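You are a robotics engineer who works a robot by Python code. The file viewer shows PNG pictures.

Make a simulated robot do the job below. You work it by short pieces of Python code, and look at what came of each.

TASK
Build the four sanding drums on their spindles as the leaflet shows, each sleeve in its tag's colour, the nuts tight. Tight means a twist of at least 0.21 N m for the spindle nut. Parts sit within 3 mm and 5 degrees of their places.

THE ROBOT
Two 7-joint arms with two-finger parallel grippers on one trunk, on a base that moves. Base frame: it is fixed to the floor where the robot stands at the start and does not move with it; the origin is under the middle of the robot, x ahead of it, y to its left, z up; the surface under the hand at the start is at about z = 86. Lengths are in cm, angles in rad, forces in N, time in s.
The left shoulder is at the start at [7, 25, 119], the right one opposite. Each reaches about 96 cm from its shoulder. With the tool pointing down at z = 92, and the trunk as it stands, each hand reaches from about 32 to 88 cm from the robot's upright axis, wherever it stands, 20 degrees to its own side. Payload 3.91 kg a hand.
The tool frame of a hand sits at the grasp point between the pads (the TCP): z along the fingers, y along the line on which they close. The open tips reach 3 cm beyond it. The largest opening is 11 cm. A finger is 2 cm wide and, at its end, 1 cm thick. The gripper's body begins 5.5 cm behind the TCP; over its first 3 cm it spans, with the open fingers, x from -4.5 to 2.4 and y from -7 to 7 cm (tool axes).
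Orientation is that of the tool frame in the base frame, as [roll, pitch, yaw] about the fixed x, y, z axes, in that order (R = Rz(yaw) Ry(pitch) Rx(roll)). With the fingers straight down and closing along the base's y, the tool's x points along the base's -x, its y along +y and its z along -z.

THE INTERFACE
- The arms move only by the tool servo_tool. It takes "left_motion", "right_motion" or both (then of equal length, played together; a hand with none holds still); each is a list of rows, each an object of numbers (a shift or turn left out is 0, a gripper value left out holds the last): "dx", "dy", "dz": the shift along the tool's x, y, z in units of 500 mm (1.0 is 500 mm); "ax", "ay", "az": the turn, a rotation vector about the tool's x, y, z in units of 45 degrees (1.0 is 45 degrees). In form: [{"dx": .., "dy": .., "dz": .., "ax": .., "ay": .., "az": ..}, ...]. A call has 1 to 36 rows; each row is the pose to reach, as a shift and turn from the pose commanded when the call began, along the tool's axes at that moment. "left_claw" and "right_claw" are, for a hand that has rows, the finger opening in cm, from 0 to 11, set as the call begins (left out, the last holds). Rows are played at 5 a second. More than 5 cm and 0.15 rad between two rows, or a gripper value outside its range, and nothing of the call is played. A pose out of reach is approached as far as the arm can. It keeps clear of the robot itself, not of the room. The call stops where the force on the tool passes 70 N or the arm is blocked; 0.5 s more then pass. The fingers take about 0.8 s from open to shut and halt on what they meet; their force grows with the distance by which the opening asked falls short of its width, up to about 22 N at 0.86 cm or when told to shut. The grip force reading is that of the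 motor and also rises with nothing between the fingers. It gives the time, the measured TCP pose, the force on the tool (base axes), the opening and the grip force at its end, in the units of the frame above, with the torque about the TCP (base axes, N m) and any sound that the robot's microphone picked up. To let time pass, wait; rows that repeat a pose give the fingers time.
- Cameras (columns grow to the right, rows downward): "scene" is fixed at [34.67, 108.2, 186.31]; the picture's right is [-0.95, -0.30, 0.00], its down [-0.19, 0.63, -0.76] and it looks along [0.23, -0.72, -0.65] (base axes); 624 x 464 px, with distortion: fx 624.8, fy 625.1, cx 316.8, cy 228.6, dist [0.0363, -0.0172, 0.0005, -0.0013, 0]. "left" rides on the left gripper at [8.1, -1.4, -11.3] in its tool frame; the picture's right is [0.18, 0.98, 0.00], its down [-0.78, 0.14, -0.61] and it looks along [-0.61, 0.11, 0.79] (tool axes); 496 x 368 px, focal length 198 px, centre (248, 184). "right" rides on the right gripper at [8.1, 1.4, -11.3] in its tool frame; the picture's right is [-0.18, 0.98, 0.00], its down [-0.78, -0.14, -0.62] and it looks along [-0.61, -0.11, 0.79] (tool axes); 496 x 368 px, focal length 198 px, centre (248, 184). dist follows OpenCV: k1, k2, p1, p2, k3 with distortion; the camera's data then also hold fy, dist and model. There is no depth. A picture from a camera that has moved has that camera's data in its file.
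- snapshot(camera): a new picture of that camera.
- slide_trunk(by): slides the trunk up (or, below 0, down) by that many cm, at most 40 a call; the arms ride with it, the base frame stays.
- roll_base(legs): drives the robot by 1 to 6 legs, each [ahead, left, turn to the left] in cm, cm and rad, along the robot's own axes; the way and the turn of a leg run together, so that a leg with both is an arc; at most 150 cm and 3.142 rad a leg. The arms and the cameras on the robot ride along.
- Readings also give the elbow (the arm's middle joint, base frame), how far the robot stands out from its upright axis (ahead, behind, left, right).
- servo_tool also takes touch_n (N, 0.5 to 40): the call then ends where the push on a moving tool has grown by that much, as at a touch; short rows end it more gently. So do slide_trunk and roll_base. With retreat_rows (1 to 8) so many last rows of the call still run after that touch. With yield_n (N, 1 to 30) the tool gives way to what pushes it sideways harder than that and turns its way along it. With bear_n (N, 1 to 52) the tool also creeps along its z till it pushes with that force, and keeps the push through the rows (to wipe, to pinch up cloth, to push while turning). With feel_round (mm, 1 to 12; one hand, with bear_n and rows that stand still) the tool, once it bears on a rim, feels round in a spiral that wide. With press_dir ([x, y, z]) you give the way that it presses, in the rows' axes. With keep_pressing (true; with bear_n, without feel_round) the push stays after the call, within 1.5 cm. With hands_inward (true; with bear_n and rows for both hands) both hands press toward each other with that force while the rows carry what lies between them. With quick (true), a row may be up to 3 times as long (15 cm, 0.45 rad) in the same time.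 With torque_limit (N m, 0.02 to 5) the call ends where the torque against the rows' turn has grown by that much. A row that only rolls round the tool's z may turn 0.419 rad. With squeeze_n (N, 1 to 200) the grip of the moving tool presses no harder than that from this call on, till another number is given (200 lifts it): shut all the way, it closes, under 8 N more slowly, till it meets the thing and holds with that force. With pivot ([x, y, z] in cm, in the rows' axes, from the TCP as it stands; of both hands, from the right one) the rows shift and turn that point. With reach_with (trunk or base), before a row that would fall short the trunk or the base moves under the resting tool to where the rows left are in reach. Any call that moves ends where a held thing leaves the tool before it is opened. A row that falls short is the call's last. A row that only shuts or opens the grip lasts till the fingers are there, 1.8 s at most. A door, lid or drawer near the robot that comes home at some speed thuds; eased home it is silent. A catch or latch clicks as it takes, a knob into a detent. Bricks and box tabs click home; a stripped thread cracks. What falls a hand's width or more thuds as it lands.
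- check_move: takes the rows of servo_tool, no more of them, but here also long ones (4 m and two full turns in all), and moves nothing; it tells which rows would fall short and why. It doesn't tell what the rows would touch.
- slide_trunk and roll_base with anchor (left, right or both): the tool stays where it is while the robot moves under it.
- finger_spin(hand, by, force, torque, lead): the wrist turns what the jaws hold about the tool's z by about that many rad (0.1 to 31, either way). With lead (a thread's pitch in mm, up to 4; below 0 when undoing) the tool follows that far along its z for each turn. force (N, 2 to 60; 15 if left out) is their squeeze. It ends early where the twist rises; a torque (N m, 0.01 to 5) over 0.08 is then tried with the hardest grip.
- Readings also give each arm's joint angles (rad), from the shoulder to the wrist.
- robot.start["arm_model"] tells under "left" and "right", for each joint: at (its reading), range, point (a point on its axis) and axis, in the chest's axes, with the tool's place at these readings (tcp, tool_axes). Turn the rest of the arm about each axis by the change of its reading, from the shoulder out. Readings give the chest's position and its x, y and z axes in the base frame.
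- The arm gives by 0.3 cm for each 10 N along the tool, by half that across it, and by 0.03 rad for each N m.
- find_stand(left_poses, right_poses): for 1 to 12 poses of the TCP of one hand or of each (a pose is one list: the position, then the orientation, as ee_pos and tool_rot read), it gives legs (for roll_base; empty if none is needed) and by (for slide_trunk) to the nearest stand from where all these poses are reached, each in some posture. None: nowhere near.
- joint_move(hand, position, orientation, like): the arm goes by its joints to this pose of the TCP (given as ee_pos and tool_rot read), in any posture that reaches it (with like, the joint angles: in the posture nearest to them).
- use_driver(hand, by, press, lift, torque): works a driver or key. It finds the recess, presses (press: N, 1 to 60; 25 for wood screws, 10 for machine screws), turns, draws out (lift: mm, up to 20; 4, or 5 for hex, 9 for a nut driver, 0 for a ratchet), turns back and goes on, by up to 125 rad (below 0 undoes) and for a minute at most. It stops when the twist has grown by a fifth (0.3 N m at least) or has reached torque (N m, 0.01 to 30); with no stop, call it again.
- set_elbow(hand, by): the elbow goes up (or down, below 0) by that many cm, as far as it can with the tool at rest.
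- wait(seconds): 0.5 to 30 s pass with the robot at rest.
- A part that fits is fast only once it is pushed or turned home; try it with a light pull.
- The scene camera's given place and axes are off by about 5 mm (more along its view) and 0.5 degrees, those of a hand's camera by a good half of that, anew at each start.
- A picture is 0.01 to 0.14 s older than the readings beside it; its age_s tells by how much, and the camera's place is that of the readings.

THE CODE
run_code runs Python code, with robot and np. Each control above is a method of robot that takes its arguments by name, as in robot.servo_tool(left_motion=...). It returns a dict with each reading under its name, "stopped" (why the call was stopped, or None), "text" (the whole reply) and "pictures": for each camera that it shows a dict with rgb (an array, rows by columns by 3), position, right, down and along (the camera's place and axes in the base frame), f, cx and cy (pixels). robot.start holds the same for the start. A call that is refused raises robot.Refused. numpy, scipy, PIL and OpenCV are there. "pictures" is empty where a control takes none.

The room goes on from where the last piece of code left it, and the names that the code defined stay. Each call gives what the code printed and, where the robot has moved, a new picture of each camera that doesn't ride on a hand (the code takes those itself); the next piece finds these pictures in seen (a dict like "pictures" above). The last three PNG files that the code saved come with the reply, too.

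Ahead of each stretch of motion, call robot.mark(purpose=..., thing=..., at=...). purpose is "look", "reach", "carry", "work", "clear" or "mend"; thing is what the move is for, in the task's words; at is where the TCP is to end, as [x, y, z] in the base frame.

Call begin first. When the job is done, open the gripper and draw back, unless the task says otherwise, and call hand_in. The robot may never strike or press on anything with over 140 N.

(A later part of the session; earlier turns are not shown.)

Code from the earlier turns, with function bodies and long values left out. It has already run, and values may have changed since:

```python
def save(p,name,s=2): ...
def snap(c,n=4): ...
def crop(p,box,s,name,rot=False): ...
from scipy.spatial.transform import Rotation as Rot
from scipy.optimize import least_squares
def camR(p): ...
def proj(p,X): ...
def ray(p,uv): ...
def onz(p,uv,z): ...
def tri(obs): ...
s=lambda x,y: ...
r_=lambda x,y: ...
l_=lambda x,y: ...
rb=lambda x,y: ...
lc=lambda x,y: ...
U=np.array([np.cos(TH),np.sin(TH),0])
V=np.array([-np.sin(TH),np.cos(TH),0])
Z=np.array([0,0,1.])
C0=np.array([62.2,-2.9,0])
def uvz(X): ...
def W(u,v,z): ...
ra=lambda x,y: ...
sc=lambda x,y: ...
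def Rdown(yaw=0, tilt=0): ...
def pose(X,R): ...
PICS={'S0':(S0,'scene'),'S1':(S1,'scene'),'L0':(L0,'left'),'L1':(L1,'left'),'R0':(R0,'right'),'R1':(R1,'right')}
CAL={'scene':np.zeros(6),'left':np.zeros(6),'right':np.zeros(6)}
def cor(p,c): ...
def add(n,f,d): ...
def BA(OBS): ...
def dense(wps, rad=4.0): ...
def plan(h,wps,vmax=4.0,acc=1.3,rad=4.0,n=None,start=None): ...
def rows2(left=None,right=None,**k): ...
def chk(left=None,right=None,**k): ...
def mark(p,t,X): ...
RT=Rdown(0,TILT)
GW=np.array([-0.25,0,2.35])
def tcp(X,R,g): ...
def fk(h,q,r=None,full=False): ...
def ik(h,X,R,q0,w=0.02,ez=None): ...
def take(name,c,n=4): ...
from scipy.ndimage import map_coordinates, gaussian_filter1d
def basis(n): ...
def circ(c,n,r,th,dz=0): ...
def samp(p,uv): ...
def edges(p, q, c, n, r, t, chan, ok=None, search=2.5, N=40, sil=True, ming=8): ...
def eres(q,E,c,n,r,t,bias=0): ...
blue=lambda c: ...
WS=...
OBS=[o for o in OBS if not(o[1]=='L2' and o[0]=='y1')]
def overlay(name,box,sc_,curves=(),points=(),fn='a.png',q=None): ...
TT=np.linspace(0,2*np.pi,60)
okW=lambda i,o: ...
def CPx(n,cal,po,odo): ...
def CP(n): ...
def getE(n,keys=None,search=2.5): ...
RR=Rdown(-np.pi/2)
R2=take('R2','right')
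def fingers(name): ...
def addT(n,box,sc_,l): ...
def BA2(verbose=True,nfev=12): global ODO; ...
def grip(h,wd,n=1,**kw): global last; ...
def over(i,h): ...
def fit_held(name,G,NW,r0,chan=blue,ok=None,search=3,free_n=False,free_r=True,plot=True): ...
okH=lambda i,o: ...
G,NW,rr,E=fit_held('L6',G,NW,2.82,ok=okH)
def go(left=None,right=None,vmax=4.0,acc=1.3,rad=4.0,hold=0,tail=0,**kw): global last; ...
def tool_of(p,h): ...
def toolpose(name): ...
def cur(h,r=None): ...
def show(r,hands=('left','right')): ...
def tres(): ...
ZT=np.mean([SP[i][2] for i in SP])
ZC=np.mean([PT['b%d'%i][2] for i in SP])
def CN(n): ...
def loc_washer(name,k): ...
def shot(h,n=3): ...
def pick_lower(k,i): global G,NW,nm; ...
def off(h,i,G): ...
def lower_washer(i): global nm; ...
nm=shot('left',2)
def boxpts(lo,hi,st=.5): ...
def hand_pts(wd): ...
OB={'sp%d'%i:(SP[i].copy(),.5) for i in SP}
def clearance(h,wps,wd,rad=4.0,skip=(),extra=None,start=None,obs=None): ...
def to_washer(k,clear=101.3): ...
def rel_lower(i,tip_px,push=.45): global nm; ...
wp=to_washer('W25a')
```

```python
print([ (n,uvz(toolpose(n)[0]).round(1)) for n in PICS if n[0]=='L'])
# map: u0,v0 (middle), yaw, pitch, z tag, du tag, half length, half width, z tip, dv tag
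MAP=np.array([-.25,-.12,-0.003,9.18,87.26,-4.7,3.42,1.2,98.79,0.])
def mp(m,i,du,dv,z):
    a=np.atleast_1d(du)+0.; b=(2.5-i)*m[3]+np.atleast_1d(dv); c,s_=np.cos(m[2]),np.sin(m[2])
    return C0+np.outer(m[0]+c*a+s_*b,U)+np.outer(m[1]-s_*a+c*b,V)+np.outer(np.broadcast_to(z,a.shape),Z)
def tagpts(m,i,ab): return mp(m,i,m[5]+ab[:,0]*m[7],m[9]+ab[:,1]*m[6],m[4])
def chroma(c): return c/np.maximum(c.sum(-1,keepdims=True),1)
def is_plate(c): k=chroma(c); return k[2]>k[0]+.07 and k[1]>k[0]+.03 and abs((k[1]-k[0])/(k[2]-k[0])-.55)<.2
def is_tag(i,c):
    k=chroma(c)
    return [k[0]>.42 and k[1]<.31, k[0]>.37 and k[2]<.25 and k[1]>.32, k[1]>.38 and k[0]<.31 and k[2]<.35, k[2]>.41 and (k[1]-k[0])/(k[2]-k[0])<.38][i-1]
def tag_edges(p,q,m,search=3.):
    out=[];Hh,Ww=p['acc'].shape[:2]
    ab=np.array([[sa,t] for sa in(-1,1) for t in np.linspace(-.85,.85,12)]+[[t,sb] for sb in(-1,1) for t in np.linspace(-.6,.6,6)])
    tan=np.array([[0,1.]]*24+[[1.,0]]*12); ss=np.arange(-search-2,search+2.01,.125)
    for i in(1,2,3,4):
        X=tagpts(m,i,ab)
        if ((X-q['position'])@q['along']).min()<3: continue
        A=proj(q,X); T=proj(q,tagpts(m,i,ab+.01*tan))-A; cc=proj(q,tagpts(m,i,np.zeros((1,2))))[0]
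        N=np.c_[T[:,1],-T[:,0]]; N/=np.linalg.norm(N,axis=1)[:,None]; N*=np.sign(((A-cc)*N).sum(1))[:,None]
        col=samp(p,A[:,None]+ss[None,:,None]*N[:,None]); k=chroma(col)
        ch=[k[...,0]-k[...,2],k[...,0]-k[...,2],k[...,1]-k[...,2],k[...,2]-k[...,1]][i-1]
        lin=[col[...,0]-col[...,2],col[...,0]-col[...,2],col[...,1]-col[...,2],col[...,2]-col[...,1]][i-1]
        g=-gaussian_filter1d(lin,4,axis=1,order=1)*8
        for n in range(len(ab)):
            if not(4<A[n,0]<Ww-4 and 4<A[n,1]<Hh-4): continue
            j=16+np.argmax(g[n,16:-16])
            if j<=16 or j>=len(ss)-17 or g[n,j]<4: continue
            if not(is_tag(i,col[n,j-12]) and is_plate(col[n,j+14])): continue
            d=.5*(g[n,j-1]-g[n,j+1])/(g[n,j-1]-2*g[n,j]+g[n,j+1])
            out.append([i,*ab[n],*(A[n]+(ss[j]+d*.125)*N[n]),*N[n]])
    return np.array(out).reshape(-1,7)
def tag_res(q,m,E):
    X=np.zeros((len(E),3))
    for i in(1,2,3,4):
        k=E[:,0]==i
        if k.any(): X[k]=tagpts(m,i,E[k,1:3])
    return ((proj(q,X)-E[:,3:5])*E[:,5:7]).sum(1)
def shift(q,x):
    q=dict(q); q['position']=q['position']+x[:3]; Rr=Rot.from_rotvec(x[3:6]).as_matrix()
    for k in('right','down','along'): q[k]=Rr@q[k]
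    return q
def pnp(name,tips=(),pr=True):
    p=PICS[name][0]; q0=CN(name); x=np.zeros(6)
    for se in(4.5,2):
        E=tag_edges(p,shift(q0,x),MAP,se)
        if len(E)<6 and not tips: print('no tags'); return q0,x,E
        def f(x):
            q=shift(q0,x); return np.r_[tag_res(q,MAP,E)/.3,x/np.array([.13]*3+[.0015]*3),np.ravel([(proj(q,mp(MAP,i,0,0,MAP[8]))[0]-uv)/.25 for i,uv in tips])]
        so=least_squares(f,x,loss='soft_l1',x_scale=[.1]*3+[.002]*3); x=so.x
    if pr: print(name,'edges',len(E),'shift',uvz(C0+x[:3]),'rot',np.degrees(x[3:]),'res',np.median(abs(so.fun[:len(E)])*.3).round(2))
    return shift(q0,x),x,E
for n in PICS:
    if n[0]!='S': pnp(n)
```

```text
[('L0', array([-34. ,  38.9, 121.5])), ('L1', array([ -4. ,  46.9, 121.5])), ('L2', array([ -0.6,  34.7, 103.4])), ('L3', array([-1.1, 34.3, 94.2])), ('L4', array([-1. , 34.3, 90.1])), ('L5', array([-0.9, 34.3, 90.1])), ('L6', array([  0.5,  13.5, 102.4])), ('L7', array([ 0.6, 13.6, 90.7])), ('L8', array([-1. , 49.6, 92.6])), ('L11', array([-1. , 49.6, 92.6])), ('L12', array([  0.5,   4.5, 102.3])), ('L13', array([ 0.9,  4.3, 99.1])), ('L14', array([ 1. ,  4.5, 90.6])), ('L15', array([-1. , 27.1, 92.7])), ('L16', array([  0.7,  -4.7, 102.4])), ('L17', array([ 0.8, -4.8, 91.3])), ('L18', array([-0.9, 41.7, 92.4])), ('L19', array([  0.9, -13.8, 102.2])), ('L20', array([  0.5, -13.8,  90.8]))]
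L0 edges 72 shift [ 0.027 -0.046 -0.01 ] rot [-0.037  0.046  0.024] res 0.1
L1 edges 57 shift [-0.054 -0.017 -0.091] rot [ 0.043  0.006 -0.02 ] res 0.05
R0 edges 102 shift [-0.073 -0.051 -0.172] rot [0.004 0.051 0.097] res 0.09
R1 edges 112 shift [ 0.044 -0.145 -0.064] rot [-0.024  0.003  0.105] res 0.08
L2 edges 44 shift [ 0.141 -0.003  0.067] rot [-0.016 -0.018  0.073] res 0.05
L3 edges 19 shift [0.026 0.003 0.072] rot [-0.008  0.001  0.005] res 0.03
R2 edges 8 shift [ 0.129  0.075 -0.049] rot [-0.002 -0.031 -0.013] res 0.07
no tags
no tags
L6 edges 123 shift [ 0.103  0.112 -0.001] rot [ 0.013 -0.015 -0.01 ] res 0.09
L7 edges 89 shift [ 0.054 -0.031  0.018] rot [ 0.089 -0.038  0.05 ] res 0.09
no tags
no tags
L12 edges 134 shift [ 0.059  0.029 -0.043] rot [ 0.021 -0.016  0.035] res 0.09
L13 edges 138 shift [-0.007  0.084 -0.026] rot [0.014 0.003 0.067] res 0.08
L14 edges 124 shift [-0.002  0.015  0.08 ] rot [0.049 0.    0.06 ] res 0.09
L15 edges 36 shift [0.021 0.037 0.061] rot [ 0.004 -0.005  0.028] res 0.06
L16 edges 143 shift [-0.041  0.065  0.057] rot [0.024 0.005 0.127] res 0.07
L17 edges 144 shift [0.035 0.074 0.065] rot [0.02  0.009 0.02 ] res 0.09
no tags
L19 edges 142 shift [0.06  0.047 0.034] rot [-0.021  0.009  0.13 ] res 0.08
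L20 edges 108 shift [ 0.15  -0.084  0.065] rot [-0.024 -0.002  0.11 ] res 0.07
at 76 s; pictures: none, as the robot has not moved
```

```python
c4=lambda x,y:np.array([100+x/4,80+y/4])
TIPS={'L7':[(1,np.array([100+814/4.5,80+514/4.5]))],'L6':[(1,np.array([160+605/7,110+372/7])),(2,np.array([399,440])/3),(3,np.array([11,384])/3)],
'L13':[(3,c4(33,249)),(2,c4(606,327)),(1,c4(1101,399))],'L14':[(2,c4(726,408))],'L17':[(3,c4(701,424))],'L20':[(4,c4(714,472))],'L16':[(3,np.array([200+552/12,120+506/12]))],'L19':[(4,np.array([200+555/12,120+476/12]))]}
for k,n,uv in OBS:
    if k[0]=='t' and n in('R0','R1','L0','L1'): TIPS.setdefault(n,[]).append((int(k[1]),uv))
def fit_map(names,fixcal=False):
    global MAP
    EE={n:pnp(n,pr=False) for n in names}
    def f(x):
        m=x[:10]; dc={'left':x[10:13],'right':x[13:16]}; res=[dc['left']/.002,dc['right']/.002]
        for j,n in enumerate(names):
            y=x[16+6*j:22+6*j]; p,c=PICS[n]; q=shift(cor(p,CAL[c]+np.r_[dc[c],0,0,0]),y)
            res+=[tag_res(q,m,EE[n][2])/.3,y/np.array([.1]*3+[.0012]*3)]+[(proj(q,mp(m,i,0,0,m[8]))[0]-uv)/.3 for i,uv in TIPS.get(n,[])]
        return np.concatenate(res)
    so=least_squares(f,np.r_[MAP,np.zeros(6),np.concatenate([EE[n][1] for n in names])],x_scale='jac')
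    x=so.x; MAP=x[:10]; print(MAP,'\nsd',np.sqrt(np.diag(np.linalg.inv(so.jac.T@so.jac)))[:10],'dcal',np.degrees(x[10:16]))
    CAL['left'][:3]+=x[10:13]; CAL['right'][:3]+=x[13:16]
    for j,n in enumerate(names):
        q=shift(CN(n),x[16+6*j:22+6*j]); print(n,uvz(C0+x[16+6*j:19+6*j]),np.degrees(x[19+6*j:22+6*j]).round(2),[(proj(q,mp(MAP,i,0,0,MAP[8]))[0]-uv).round(1) for i,uv in TIPS.get(n,[])])
fit_map(['L0','L1','R0','R1','L2','L3','L6','L7','L12','L13','L14','L15','L16','L17','L19','L20'])
SP={i:mp(MAP,i,0,0,MAP[8])[0] for i in(1,2,3,4)}; ZT=MAP[8]; print([uvz(SP[i]) for i in SP])
crop(R2,(20,60,310,235),5,'a.png')
```

```text
[-0.23  -0.131 -0.001  9.19  87.232 -4.784  3.404  1.198 98.768 -0.003] 
sd [0.033 0.03  0.001 0.012 0.043 0.017 0.005 0.002 0.036 0.007] dcal [-0.009  0.005 -0.046 -0.131 -0.031 -0.012]
L0 [-0.001 -0.032  0.01 ] [-0.02  0.03  0.  ] [array([-0.2,  0.1])]
L1 [-0.045  0.016  0.003] [ 0.07  0.01 -0.06] [array([-0.4,  0.6])]
R0 [-0.057 -0.086 -0.125] [0.05 0.02 0.01] [array([-0.2,  0.4]), array([ 0.1, -0. ]), array([-0.3, -0.5]), array([-0.4, -0.1])]
R1 [ 0.087 -0.178  0.023] [-0.02  0.03 -0.01] [array([0.6, 0.6]), array([0.3, 0.4]), array([-0.2,  0.3]), array([-0.7,  0.2])]
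L2 [ 0.13  -0.029  0.004] [-0.02 -0.03  0.04] []
L3 [ 0.012 -0.011  0.037] [-0.01  0.    0.  ] []
L6 [ 0.091  0.134 -0.022] [-0.01  0.04 -0.07] [array([0.2, 0. ]), array([-0.2,  0.1]), array([0.2, 0.2])]
L7 [-0.01  -0.011 -0.019] [-0.03 -0.07  0.01] [array([ 0. , -0.2])]
L12 [ 0.011  0.022 -0.06 ] [ 0.02 -0.01 -0.03] []
L13 [-0.025  0.114 -0.054] [-0.02  0.1   0.  ] [array([ 0.5, -0.5]), array([0.3, 0.6]), array([0.1, 0.4])]
L14 [-0.089  0.026  0.073] [-0.06 -0.08  0.01] [array([ 0. , -0.3])]
L15 [0.004 0.033 0.029] [-0.01  0.    0.  ] []
L16 [-0.091  0.05   0.041] [0.04 0.04 0.06] [array([0. , 0.2])]
L17 [-0.017  0.049  0.035] [ 0.07  0.06 -0.05] [array([-0.2,  0.2])]
L19 [-0.027  0.02   0.009] [-0.    0.    0.06] [array([-0. , -0.1])]
L20 [ 0.027 -0.116  0.016] [-0.   -0.1   0.02] [array([-0.1, -0.3])]
[array([-0.244, 13.653, 98.768]), array([-0.235,  4.464, 98.768]), array([-0.226, -4.726, 98.768]), array([ -0.216, -13.916,  98.768])]
at 76 s; pictures: a.png
```

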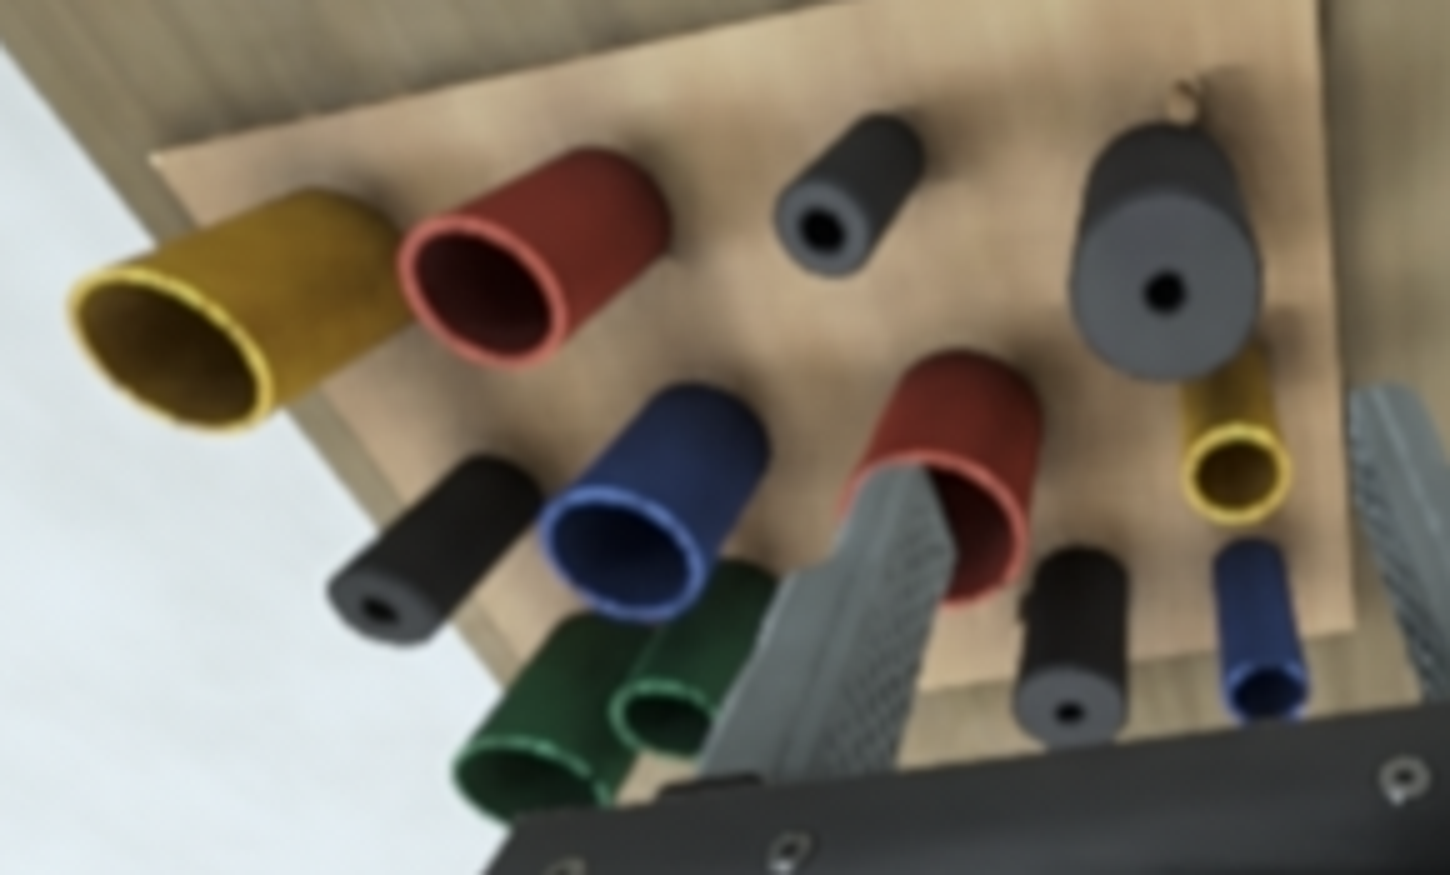

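```python
add('R2',lambda x,y:(20+x/5,60+y/5),dict(Sg32=(668,717),Sg50=(533,783),Sr50=(935,528)))
add('S0',sc,dict(Sg50=(1063,352)))
CY={}
for k,d in dict(D45=5,D35=4.1,D27=3.3,D20=2.5,Sr50=5.6,Sg50=5.6,Sy40=4.7,Sb40=4.7,Sr32=3.9,Sg32=3.9,Sy25=3.1,Sb25=3.1).items():
    X,e=tri([(CN(n),uv) for kk,n,uv in OBS if kk==k]); CY[k]=dict(c=X,r=d/2); print(k,uvz(X),np.abs(e).max())
cv=[circ(c['c'],Z,c['r'],TT) for c in CY.values()]+[circ(np.r_[c['c'][:2],86.7],Z,c['r'],TT) for c in CY.values()]
overlay('R2',(20,60,310,235),5,cv,q=CN('R2'))
overlay('S1',(350,105,500,215),9,cv,q=CN('S1'),fn='b.png')
```

```text
D45 [ 15.811 -31.1    94.27 ] 0.2
D35 [ 10.283 -44.877  94.141] 0.7
D27 [-10.18  -36.642  94.3  ] 1.1
D20 [  7.856 -28.107  94.223] 1.3
Sr50 [  7.775 -37.184  93.937] 1.5
Sg50 [ -9.957 -45.078  94.153] 0.4
Sy40 [-10.232 -28.095  94.214] 1.5
Sb40 [ -1.676 -36.226  94.034] 1.4
Sr32 [ -1.21  -28.06   94.162] 1.5
Sg32 [ -3.49  -42.732  94.177] 1.3
Sy25 [ 16.947 -36.581  94.093] 1.4
Sb25 [ 17.071 -45.257  93.931] 1.3
at 76 s; pictures: a.png, b.png
```

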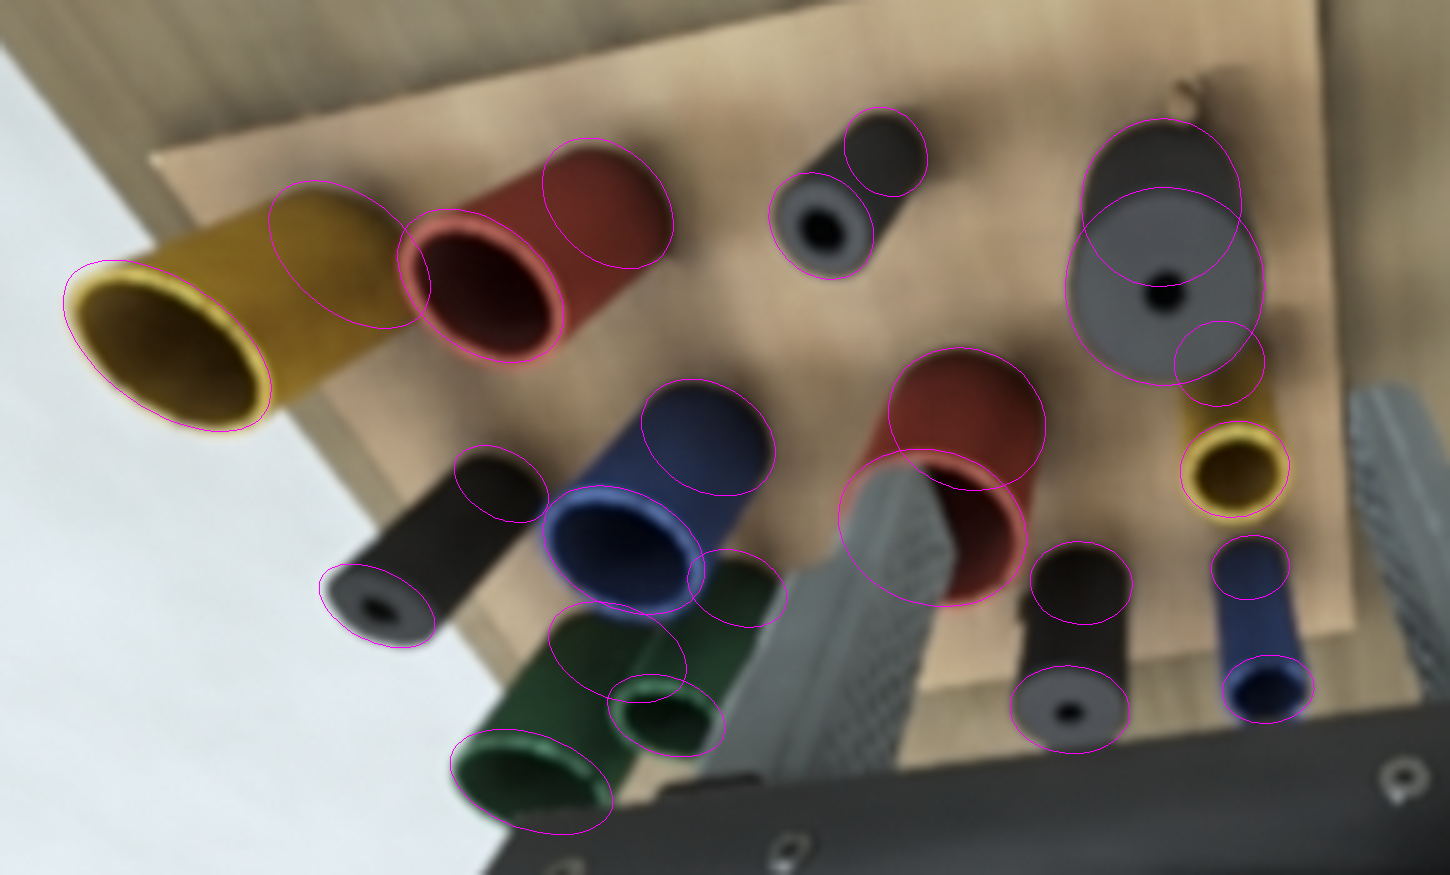

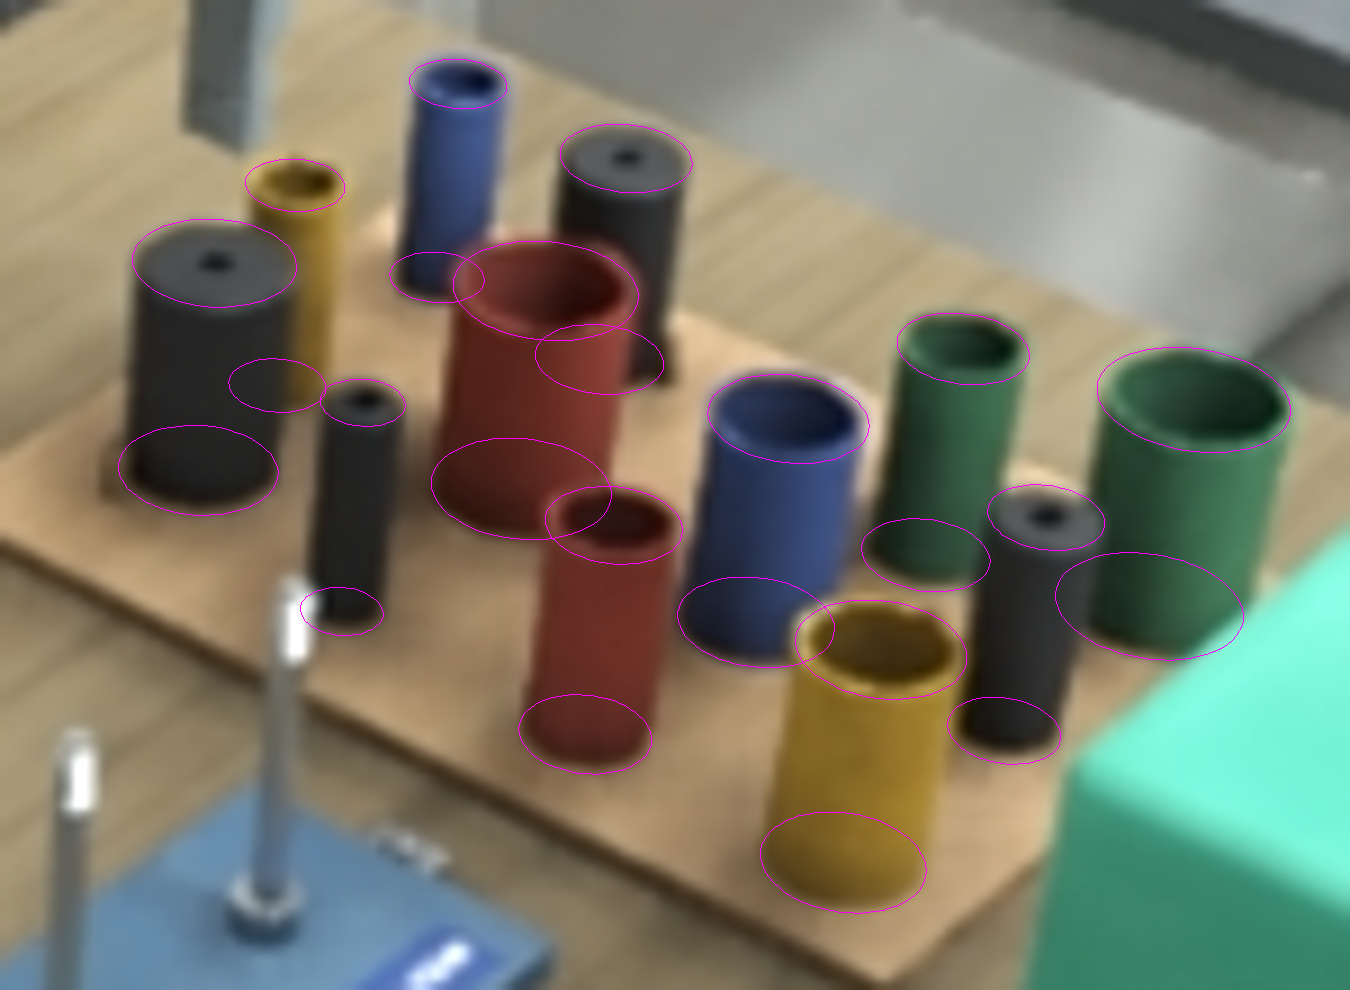

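```python
for k,c in CY.items():
    c['c'][2]=94.2
    if k[0]=='D': c['r']-=.1
    OB[k]=(c['c'].copy(),c['r'])
X,R=cur('left'); a=X+R@GW; w=WS['W50a']['c']-.28*Z
wl=[(tcp(np.r_[a[:2],102.5],RT,GW),RT),(tcp(W(-3,22,102.5),RT,GW),RT),(tcp(w+8*Z,RT,GW),RT)]
wr=[(CY['D45']['c']+5*Z,RR),(CY['D45']['c'],RR)]
chk(left=wl,right=wr,rad=3)
c1=clearance('left',wl,4.8,3); c2=clearance('right',wr,7,3)
mark('reach','50 mm drum',CY['D45']['c'])
if min(c1,c2)>.5:
    go(left=wl,right=wr,rad=3,hold=2,left_claw=4.8)
    nm=shot('right'); nl=shot('left')
    overlay(nm,(60,20,400,235),4,[circ(c['c'],Z,c['r'],TT) for c in CY.values()]+fingers(nm),q=CN(nm))
    save(PICS[nl][0],'b.png',2)
```

```text
every row is in reach
clearance {'sp2': 2.84, 'sp3': 1.93, 'sp4': 0.66}
clearance {'D45': 1.1, 'D20': 2.27, 'Sr50': 2.98}
t 82.4 stopped None
left uvz [-9.298 41.564 97.903] rot [ 3.138 -0.489  2.705] F [0.5 0.  0.4] T [-0.01, 0.02, -0.01] w 4.79 gf 0.0 q [ 1.75  1.25 -1.88  1.93  1.87 -1.8   0.68]
right uvz [ 15.844 -31.188  94.117] rot [ 3.139 -0.002  1.131] F [ 0.2 -0.5 -0.3] T [0.0, -0.03, 0.01] w 7.01 gf 0.0 q [ 1.62  0.78 -1.79  1.44 -1.51  1.39 -0.92]
at 82 s; pictures: scene, a.png, b.png
```

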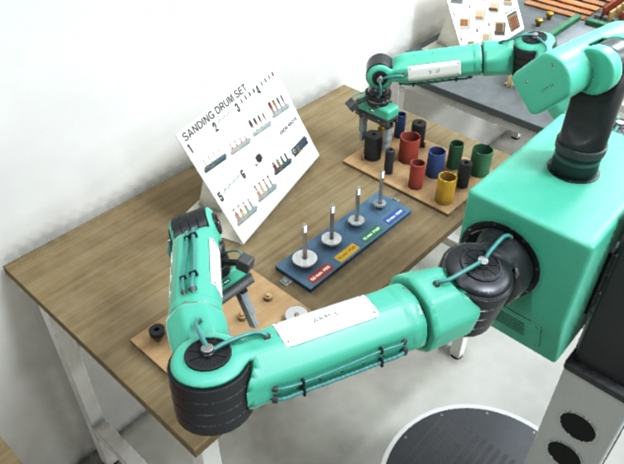

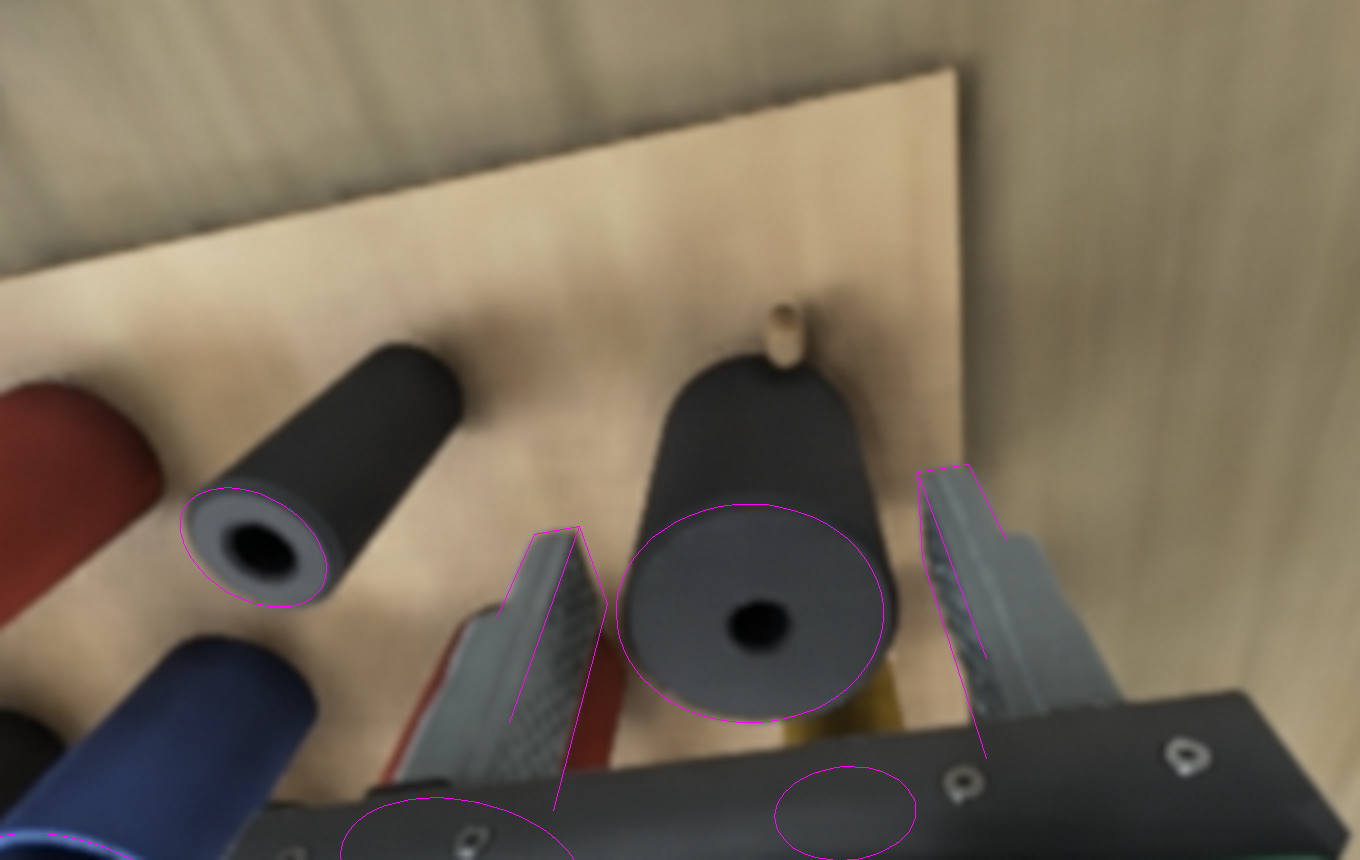

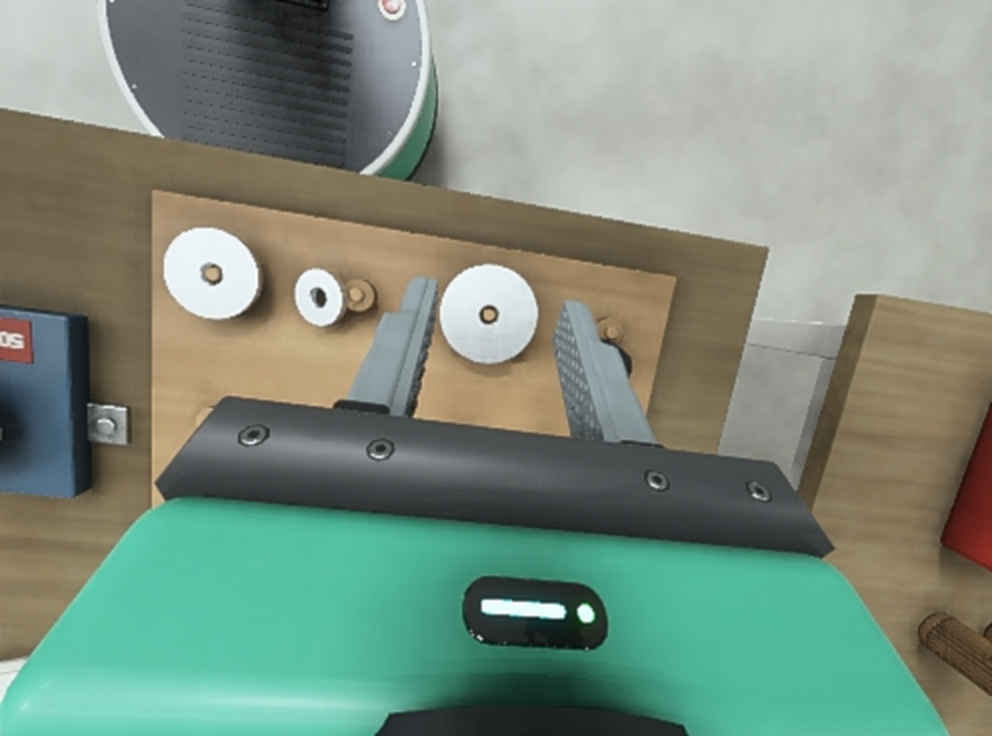

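```python
HD=7.5
def cylpts(r,z0,z1):
    th=np.arange(16)/16*2*np.pi
    return np.vstack([np.c_[rr*np.cos(th),rr*np.sin(th),np.full(16,z)] for rr,z in [(r,z) for z in np.linspace(z0,z1,10)]+[(r*.5,z1),(0,z1)]])
def carry_cyl(k,i,via,R=None,gap=1.0,rad=(4,6,2)):
    global nm
    X,R0_=cur('right'); R=RR if R is None else R
    top=np.r_[SP[i][:2],ZT+HD+gap]
    wp=via(X,R0_)+[(top+1.8*Z,R),(top,R)]
    chk(right=wp,rad=rad); obs={a:b for a,b in OB.items() if a!=k}
    if clearance('right',wp,2*CY[k]['r'],rad,extra=cylpts(CY[k]['r'],0,HD),obs=obs)<.45: print('NOT MOVED'); return
    OB.pop(k,None)
    go(right=wp,rad=rad); nm=shot('right',4); save(PICS[nm][0],'a.png',3)
r=grip('right',0); n0=shot('right')
mark('carry','50 mm drum',np.r_[SP[1][:2],96.4])
carry_cyl('D45',1,lambda X,R:[(X+9*Z,R),(W(7,-8,109),RR)])
```

```text
t 83.4 stopped None
right uvz [ 15.848 -31.151  94.235] rot [-3.141  0.     1.133] F [ 2.2 -1.5  2.8] T [-0.06, 0.0, 0.0] w 4.93 gf 22.0 q [ 1.62  0.78 -1.79  1.44 -1.51  1.39 -0.92]
every row is in reach
clearance {'sp1': 0.98, 'sp2': 2.76, 'Sy25': 1.66}
t 88.2 stopped None
right uvz [ -0.315  13.841 107.257] rot [-3.139  0.     1.133] F [ 0.5 -0.2 -1.1] T [-0.03, 0.0, 0.0] w 4.93 gf 22.2 q [ 1.82  0.01 -1.65  1.5  -1.31  1.51 -0.09]
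at 88 s; pictures: scene, a.png
```

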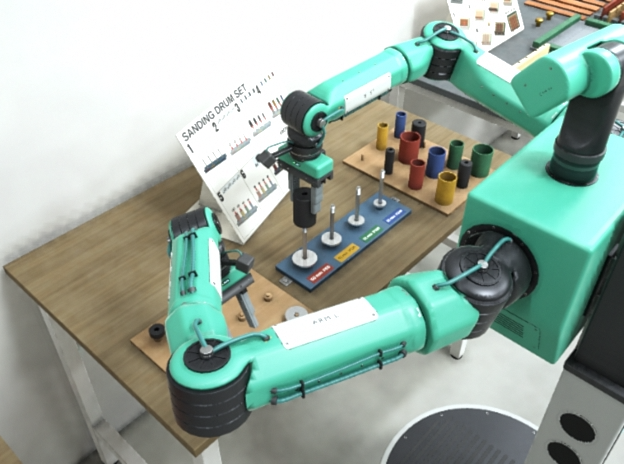

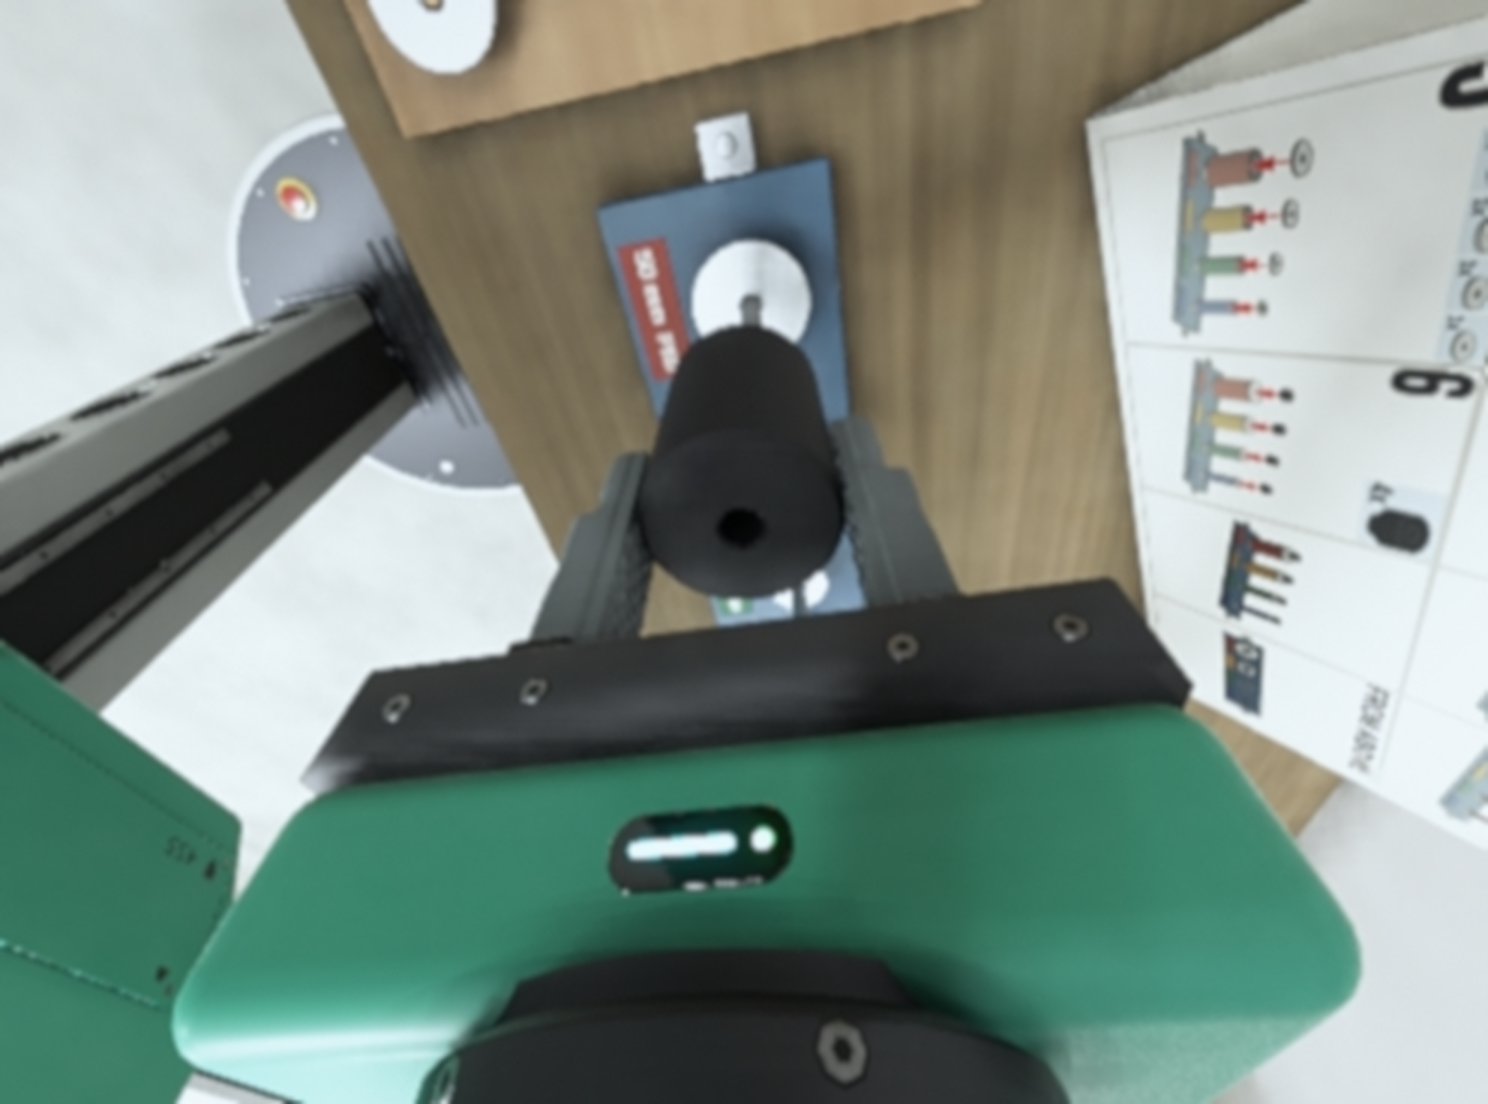

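```python
TH64=np.arange(96)/96*2*np.pi
def sil_edges(p,q,c,n,r,L,chan,ok,search=3.,ns=14,ne=28,ming=6):
    n=n/np.linalg.norm(n); S=[]
    A=proj(q,circ(c,n,r,TH64)); B=proj(q,circ(c,n,r,TH64,L)); ax=proj(q,c-n*L)[0]-proj(q,c)[0]; ax/=np.linalg.norm(ax)
    for an in np.arange(2*ne)/ne*np.pi:
        N=np.array([np.cos(an),np.sin(an)]); a,b=(A@N).max(),(B@N).max()
        if abs(a-b)<1.: continue
        S.append((0.,N,A[np.argmax(A@N)]) if a>b else (1.,N,B[np.argmax(B@N)]))
    for sg in(1,-1):
        N=sg*np.array([ax[1],-ax[0]])
        for it in range(4):
            d=B[np.argmax(B@N)]-A[np.argmax(A@N)]; N2=np.array([d[1],-d[0]])/np.linalg.norm(d); N=N2*np.sign(N2@N)
        for t in np.linspace(.06,.94,ns):
            Cc=proj(q,circ(c,n,r,TH64,L*t)); S.append((t,N,Cc[np.argmax(Cc@N)]))
    ss=np.arange(-search-2,search+2.01,.125); out=[];Hh,Ww=p['acc'].shape[:2]
    for t,N,P_ in S:
        if not(4<P_[0]<Ww-4 and 4<P_[1]<Hh-4): continue
        col=samp(p,P_+ss[:,None]*N); g=-gaussian_filter1d(chan(col),4,order=1)*8; j=16+np.argmax(g[16:-16])
        if j<=16 or j>=len(ss)-17 or g[j]<ming or not ok(col[j-15],col[j+15]): continue
        d=.5*(g[j-1]-g[j+1])/(g[j-1]-2*g[j]+g[j+1]); out.append([t,*(P_+(ss[j]+d*.125)*N),*N])
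    return np.array(out).reshape(-1,5)
def sil_res(q,E,c,n,r,L):
    n=n/np.linalg.norm(n); ring=circ(c,n,r,TH64); X=ring[None]-(E[:,0]*L)[:,None,None]*n
    uv=proj(q,X.reshape(-1,3)).reshape(len(E),-1,2)
    return (uv*E[:,None,3:5]).sum(-1).max(1)-(E[:,1:3]*E[:,3:5]).sum(1)
dark=lambda c:-c.mean(-1)
okD=lambda i,o:(i.max()<75 and i.max()-i.min()<22 and o.mean()>i.mean()+45)
# scene camera on the map
ns=shot('scene',8); p=PICS[ns][0]; q0=CN(ns); x=np.zeros(6)
stips=[(int(k[1]),uv) for k,n,uv in OBS if k[0]=='t' and n=='S1']
for se in(3,1.5):
    E=tag_edges(p,shift(q0,x),MAP,se)
    so=least_squares(lambda x:np.r_[tag_res(shift(q0,x),MAP,E)/.4,x/np.array([.5]*3+[.004]*3),np.ravel([(proj(shift(q0,x),SP[i])[0]-uv)/.25 for i,uv in stips])],x,x_scale=[.1]*3+[.002]*3); x=so.x
QS=shift(q0,x); print(len(E),x,[(proj(QS,SP[i])[0]-uv).round(2) for i,uv in stips])
def fit_cyl(nm,ns,r0,chan=dark,ok=okD,i=None,L0=HD,z0=0.,rtop=0.):
    q,xs,_=pnp(nm); X,R=toolpose(nm); X=X+xs[:3]; views=[(PICS[nm][0],q)]+([(PICS[ns][0],QS)] if ns else [])
    x=np.array([0,0,z0,0,0,r0,L0,0,0.])
    def mod(x): return X+R@x[:3],-(R@np.r_[x[3:5],1]),x[5],x[6]
    for se in(4,2,1.5):
        EE=[sil_edges(p,qq,*mod(x),chan,ok,se if j==0 else min(se,2.5)) for j,(p,qq) in enumerate(views)]
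        def f(x): return np.concatenate([(sil_res(qq,E,*mod(x))+x[7+j])/.3 for j,((p,qq),E) in enumerate(zip(views,EE)) if len(E)]+[(x-[0,0,z0,0,0,r0,L0,0,0])/[.4,.15,.15,.02,.01,.03,.08,.3,.3]])
        so=least_squares(f,x,loss='soft_l1',x_scale='jac'); x=so.x
    c,n,r_,L=mod(x); n/=np.linalg.norm(n); b=c-n*L
    print('x',x,'edges',[len(E) for E in EE],'res',np.median(abs(so.fun))*.3)
    if i: print('bottom',uvz(b),'offset to tip',uvz(C0+SP[i]-b),'lean deg',np.degrees(uvz(C0+n)[:2]))
    cv=[circ(c,n,r_,TT),circ(c,n,r_,TT,L)]+([circ(SP[i],Z,.42,TT),np.array([SP[i],SP[i]-10*Z])] if i else [])
    u0=proj(q,c)[0].astype(int); overlay(nm,(u0[0]-60,u0[1]-110,u0[0]+60,u0[1]+35),6,cv,EE[0][:,1:3],q=q)
    if ns: u0=proj(QS,b)[0].astype(int); overlay(ns,(u0[0]-35,u0[1]-45,u0[0]+35,u0[1]+45),9,cv,EE[1][:,1:3],q=QS,fn='b.png')
    return b,n,x
b,n,x=fit_cyl(nm,ns,2.5,i=1)
```

```text
122 [ 0.074 -0.214  0.076  0.001  0.001  0.001] [array([ 0.01, -0.04]), array([-0.12, -0.34]), array([ 0.07, -0.04]), array([0.17, 0.11])]
R24 edges 10 shift [-0.086 -0.189  0.001] rot [-0.021  0.024  0.002] res 0.03
x [ 0.225 -0.044 -0.023 -0.016  0.004  2.496  7.29  -0.112 -0.287] edges [66, 53] res 0.09245023285322418
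bottom [-0.43  13.756 99.992] offset to tip [ 0.186 -0.103 -1.224] lean deg [-0.113  0.951]
at 88 s; pictures: a.png, b.png
```

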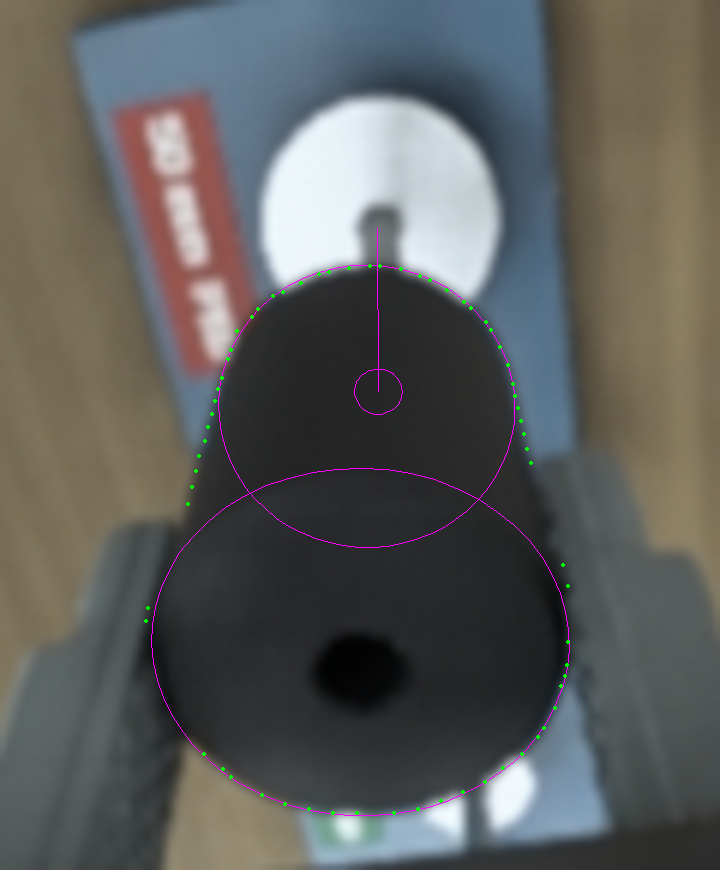

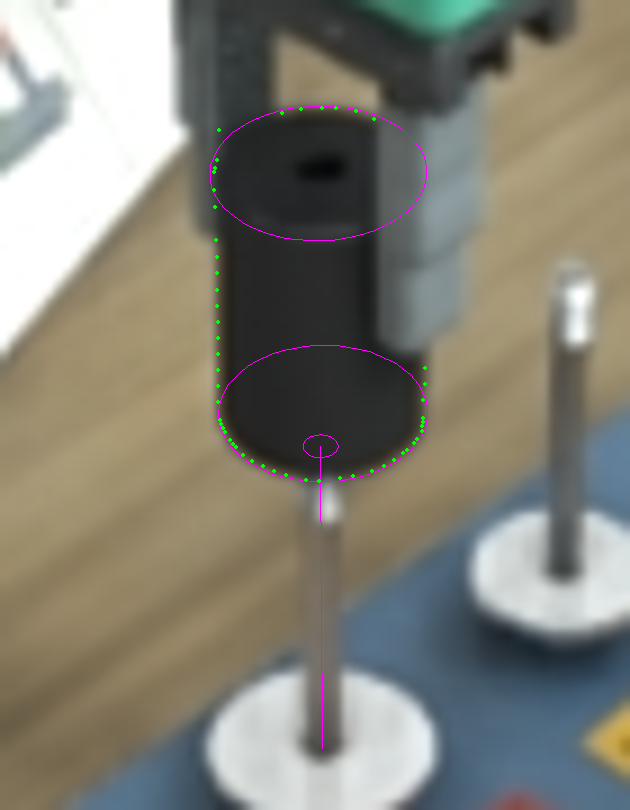

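```python
def is_tag(i,c):
    k=chroma(c)
    return [k[0]>.37 and k[1]<.33, k[0]>.35 and k[2]<.28 and k[1]>.32, k[1]>.355 and k[0]<.32 and k[2]<.37, k[2]>.39 and (k[1]-k[0])/(k[2]-k[0]+1e-6)<.42][i-1]
okS=lambda i,o:(o.min()>165 and i.mean()<o.mean()-40)
BARE={1,2,3,4}
def pnp(name,tips=(),pr=True):
    p=PICS[name][0]; q0=CN(name); x=np.zeros(7); x[6]=.5
    for se in(4,2):
        q=shift(q0,x); E=tag_edges(p,q,MAP,se); ES={}
        for i in BARE:
            e=sil_edges(p,q,np.r_[SP[i][:2],92.5],Z,.5,3.6,dark,okS,2.,ns=14,ne=0)
            if len(e)>5: ES[i]=e
        def f(x):
            q=shift(q0,x); return np.concatenate([tag_res(q,MAP,E)/.4,x[:6]/np.array([.11]*3+[.0012]*3),[(x[6]-.5)/.1],np.ravel([(proj(q,SP[i])[0]-uv)/.25 for i,uv in tips])]+[sil_res(q,e,np.r_[SP[i][:2],92.5],Z,x[6],3.6)/.25 for i,e in ES.items()])
        so=least_squares(f,x,loss='soft_l1',x_scale=[.1]*3+[.002]*3+[.1]); x=so.x
    if pr: print(name,'edges',len(E),{i:len(e) for i,e in ES.items()},'shift',uvz(C0+x[:3]),'rot',np.degrees(x[3:6]),'r',x[6].round(2),'res',np.median(abs(so.fun[:len(E)])*.4).round(2))
    return shift(q0,x),x,E
b,n,x=fit_cyl(nm,ns,2.5,i=1,L0=7.3)
```

```text
R24 edges 19 {1: 25, 3: 16} shift [-0.171 -0.205 -0.055] rot [-0.044 -0.    -0.02 ] r 0.44 res 0.14
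x [ 0.293 -0.027 -0.127 -0.016  0.005  2.483  7.237 -0.223 -0.182] edges [66, 53] res 0.11494964500056237
bottom [ -0.493  13.81  100.093] offset to tip [ 0.249 -0.157 -1.324] lean deg [-0.16   0.943]
at 88 s; pictures: a.png, b.png
```

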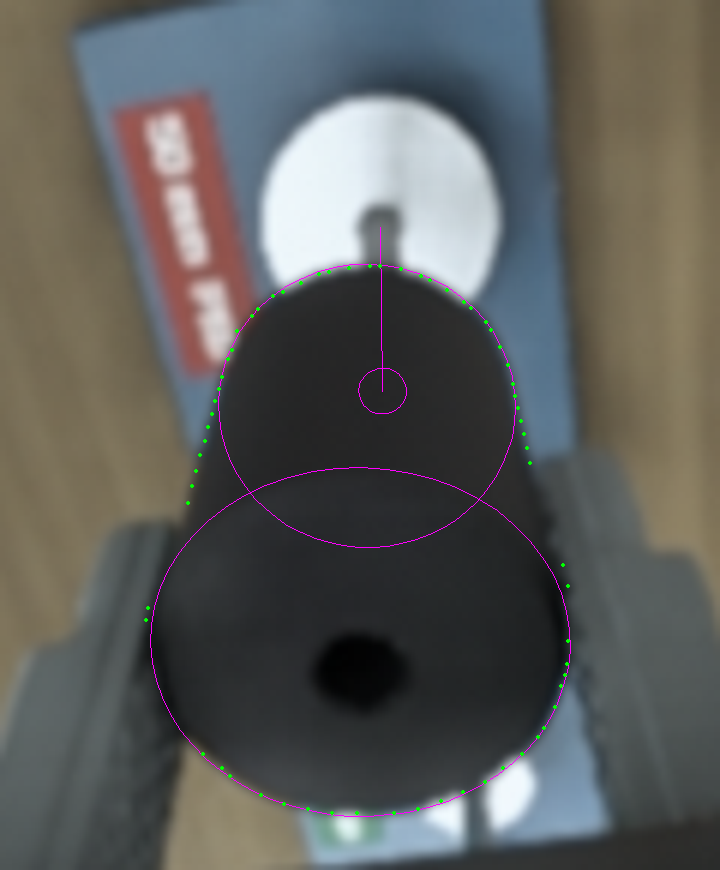

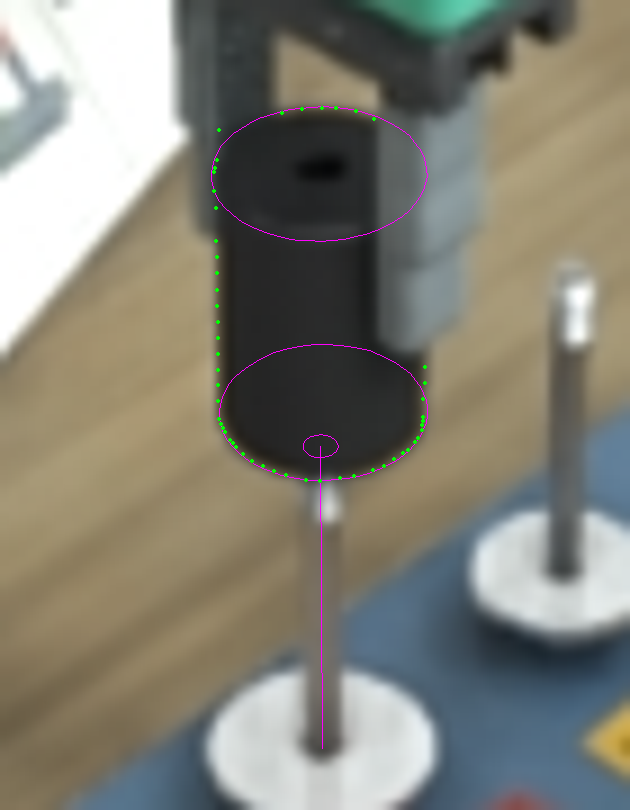

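```python
ZW=88.87
def lower_cyl(d,gap,travel,touch=10,h='right'):
    X,R=cur(h); d=np.r_[d[:2],0]
    r=go(**{h:[(X+d-Z*(gap-.35),R),(X+d-Z*travel,R)]},vmax=.5,acc=.25,rad=.15,touch_n=touch)
    X2,_=cur(h); print('went down',round(X[2]-X2[2],2),'of',round(travel,2))
    global nm; nm=shot(h); crop(PICS[nm][0],(130,40,370,235),4,'a.png'); return r
bz=b[2]-.12
r=lower_cyl(SP[1]-b,bz-ZT,bz-ZW+.15)
```

```text
t 94.0 stopped stopped in row 25 (right hand): the force on the tool changed by as much as was asked; the commanded pose now lies on the row's line, as far along as the tool got
right uvz [-0.095 13.571 96.352] rot [-3.139 -0.     1.132] F [0.7 1.6 0.1] T [0.04, -0.02, -0.05] w 4.93 gf 22.1 q [ 1.68 -0.   -1.78  1.52 -1.45  1.37 -0.07]
went down 10.91 of 11.25
at 94 s; pictures: scene, a.png
```

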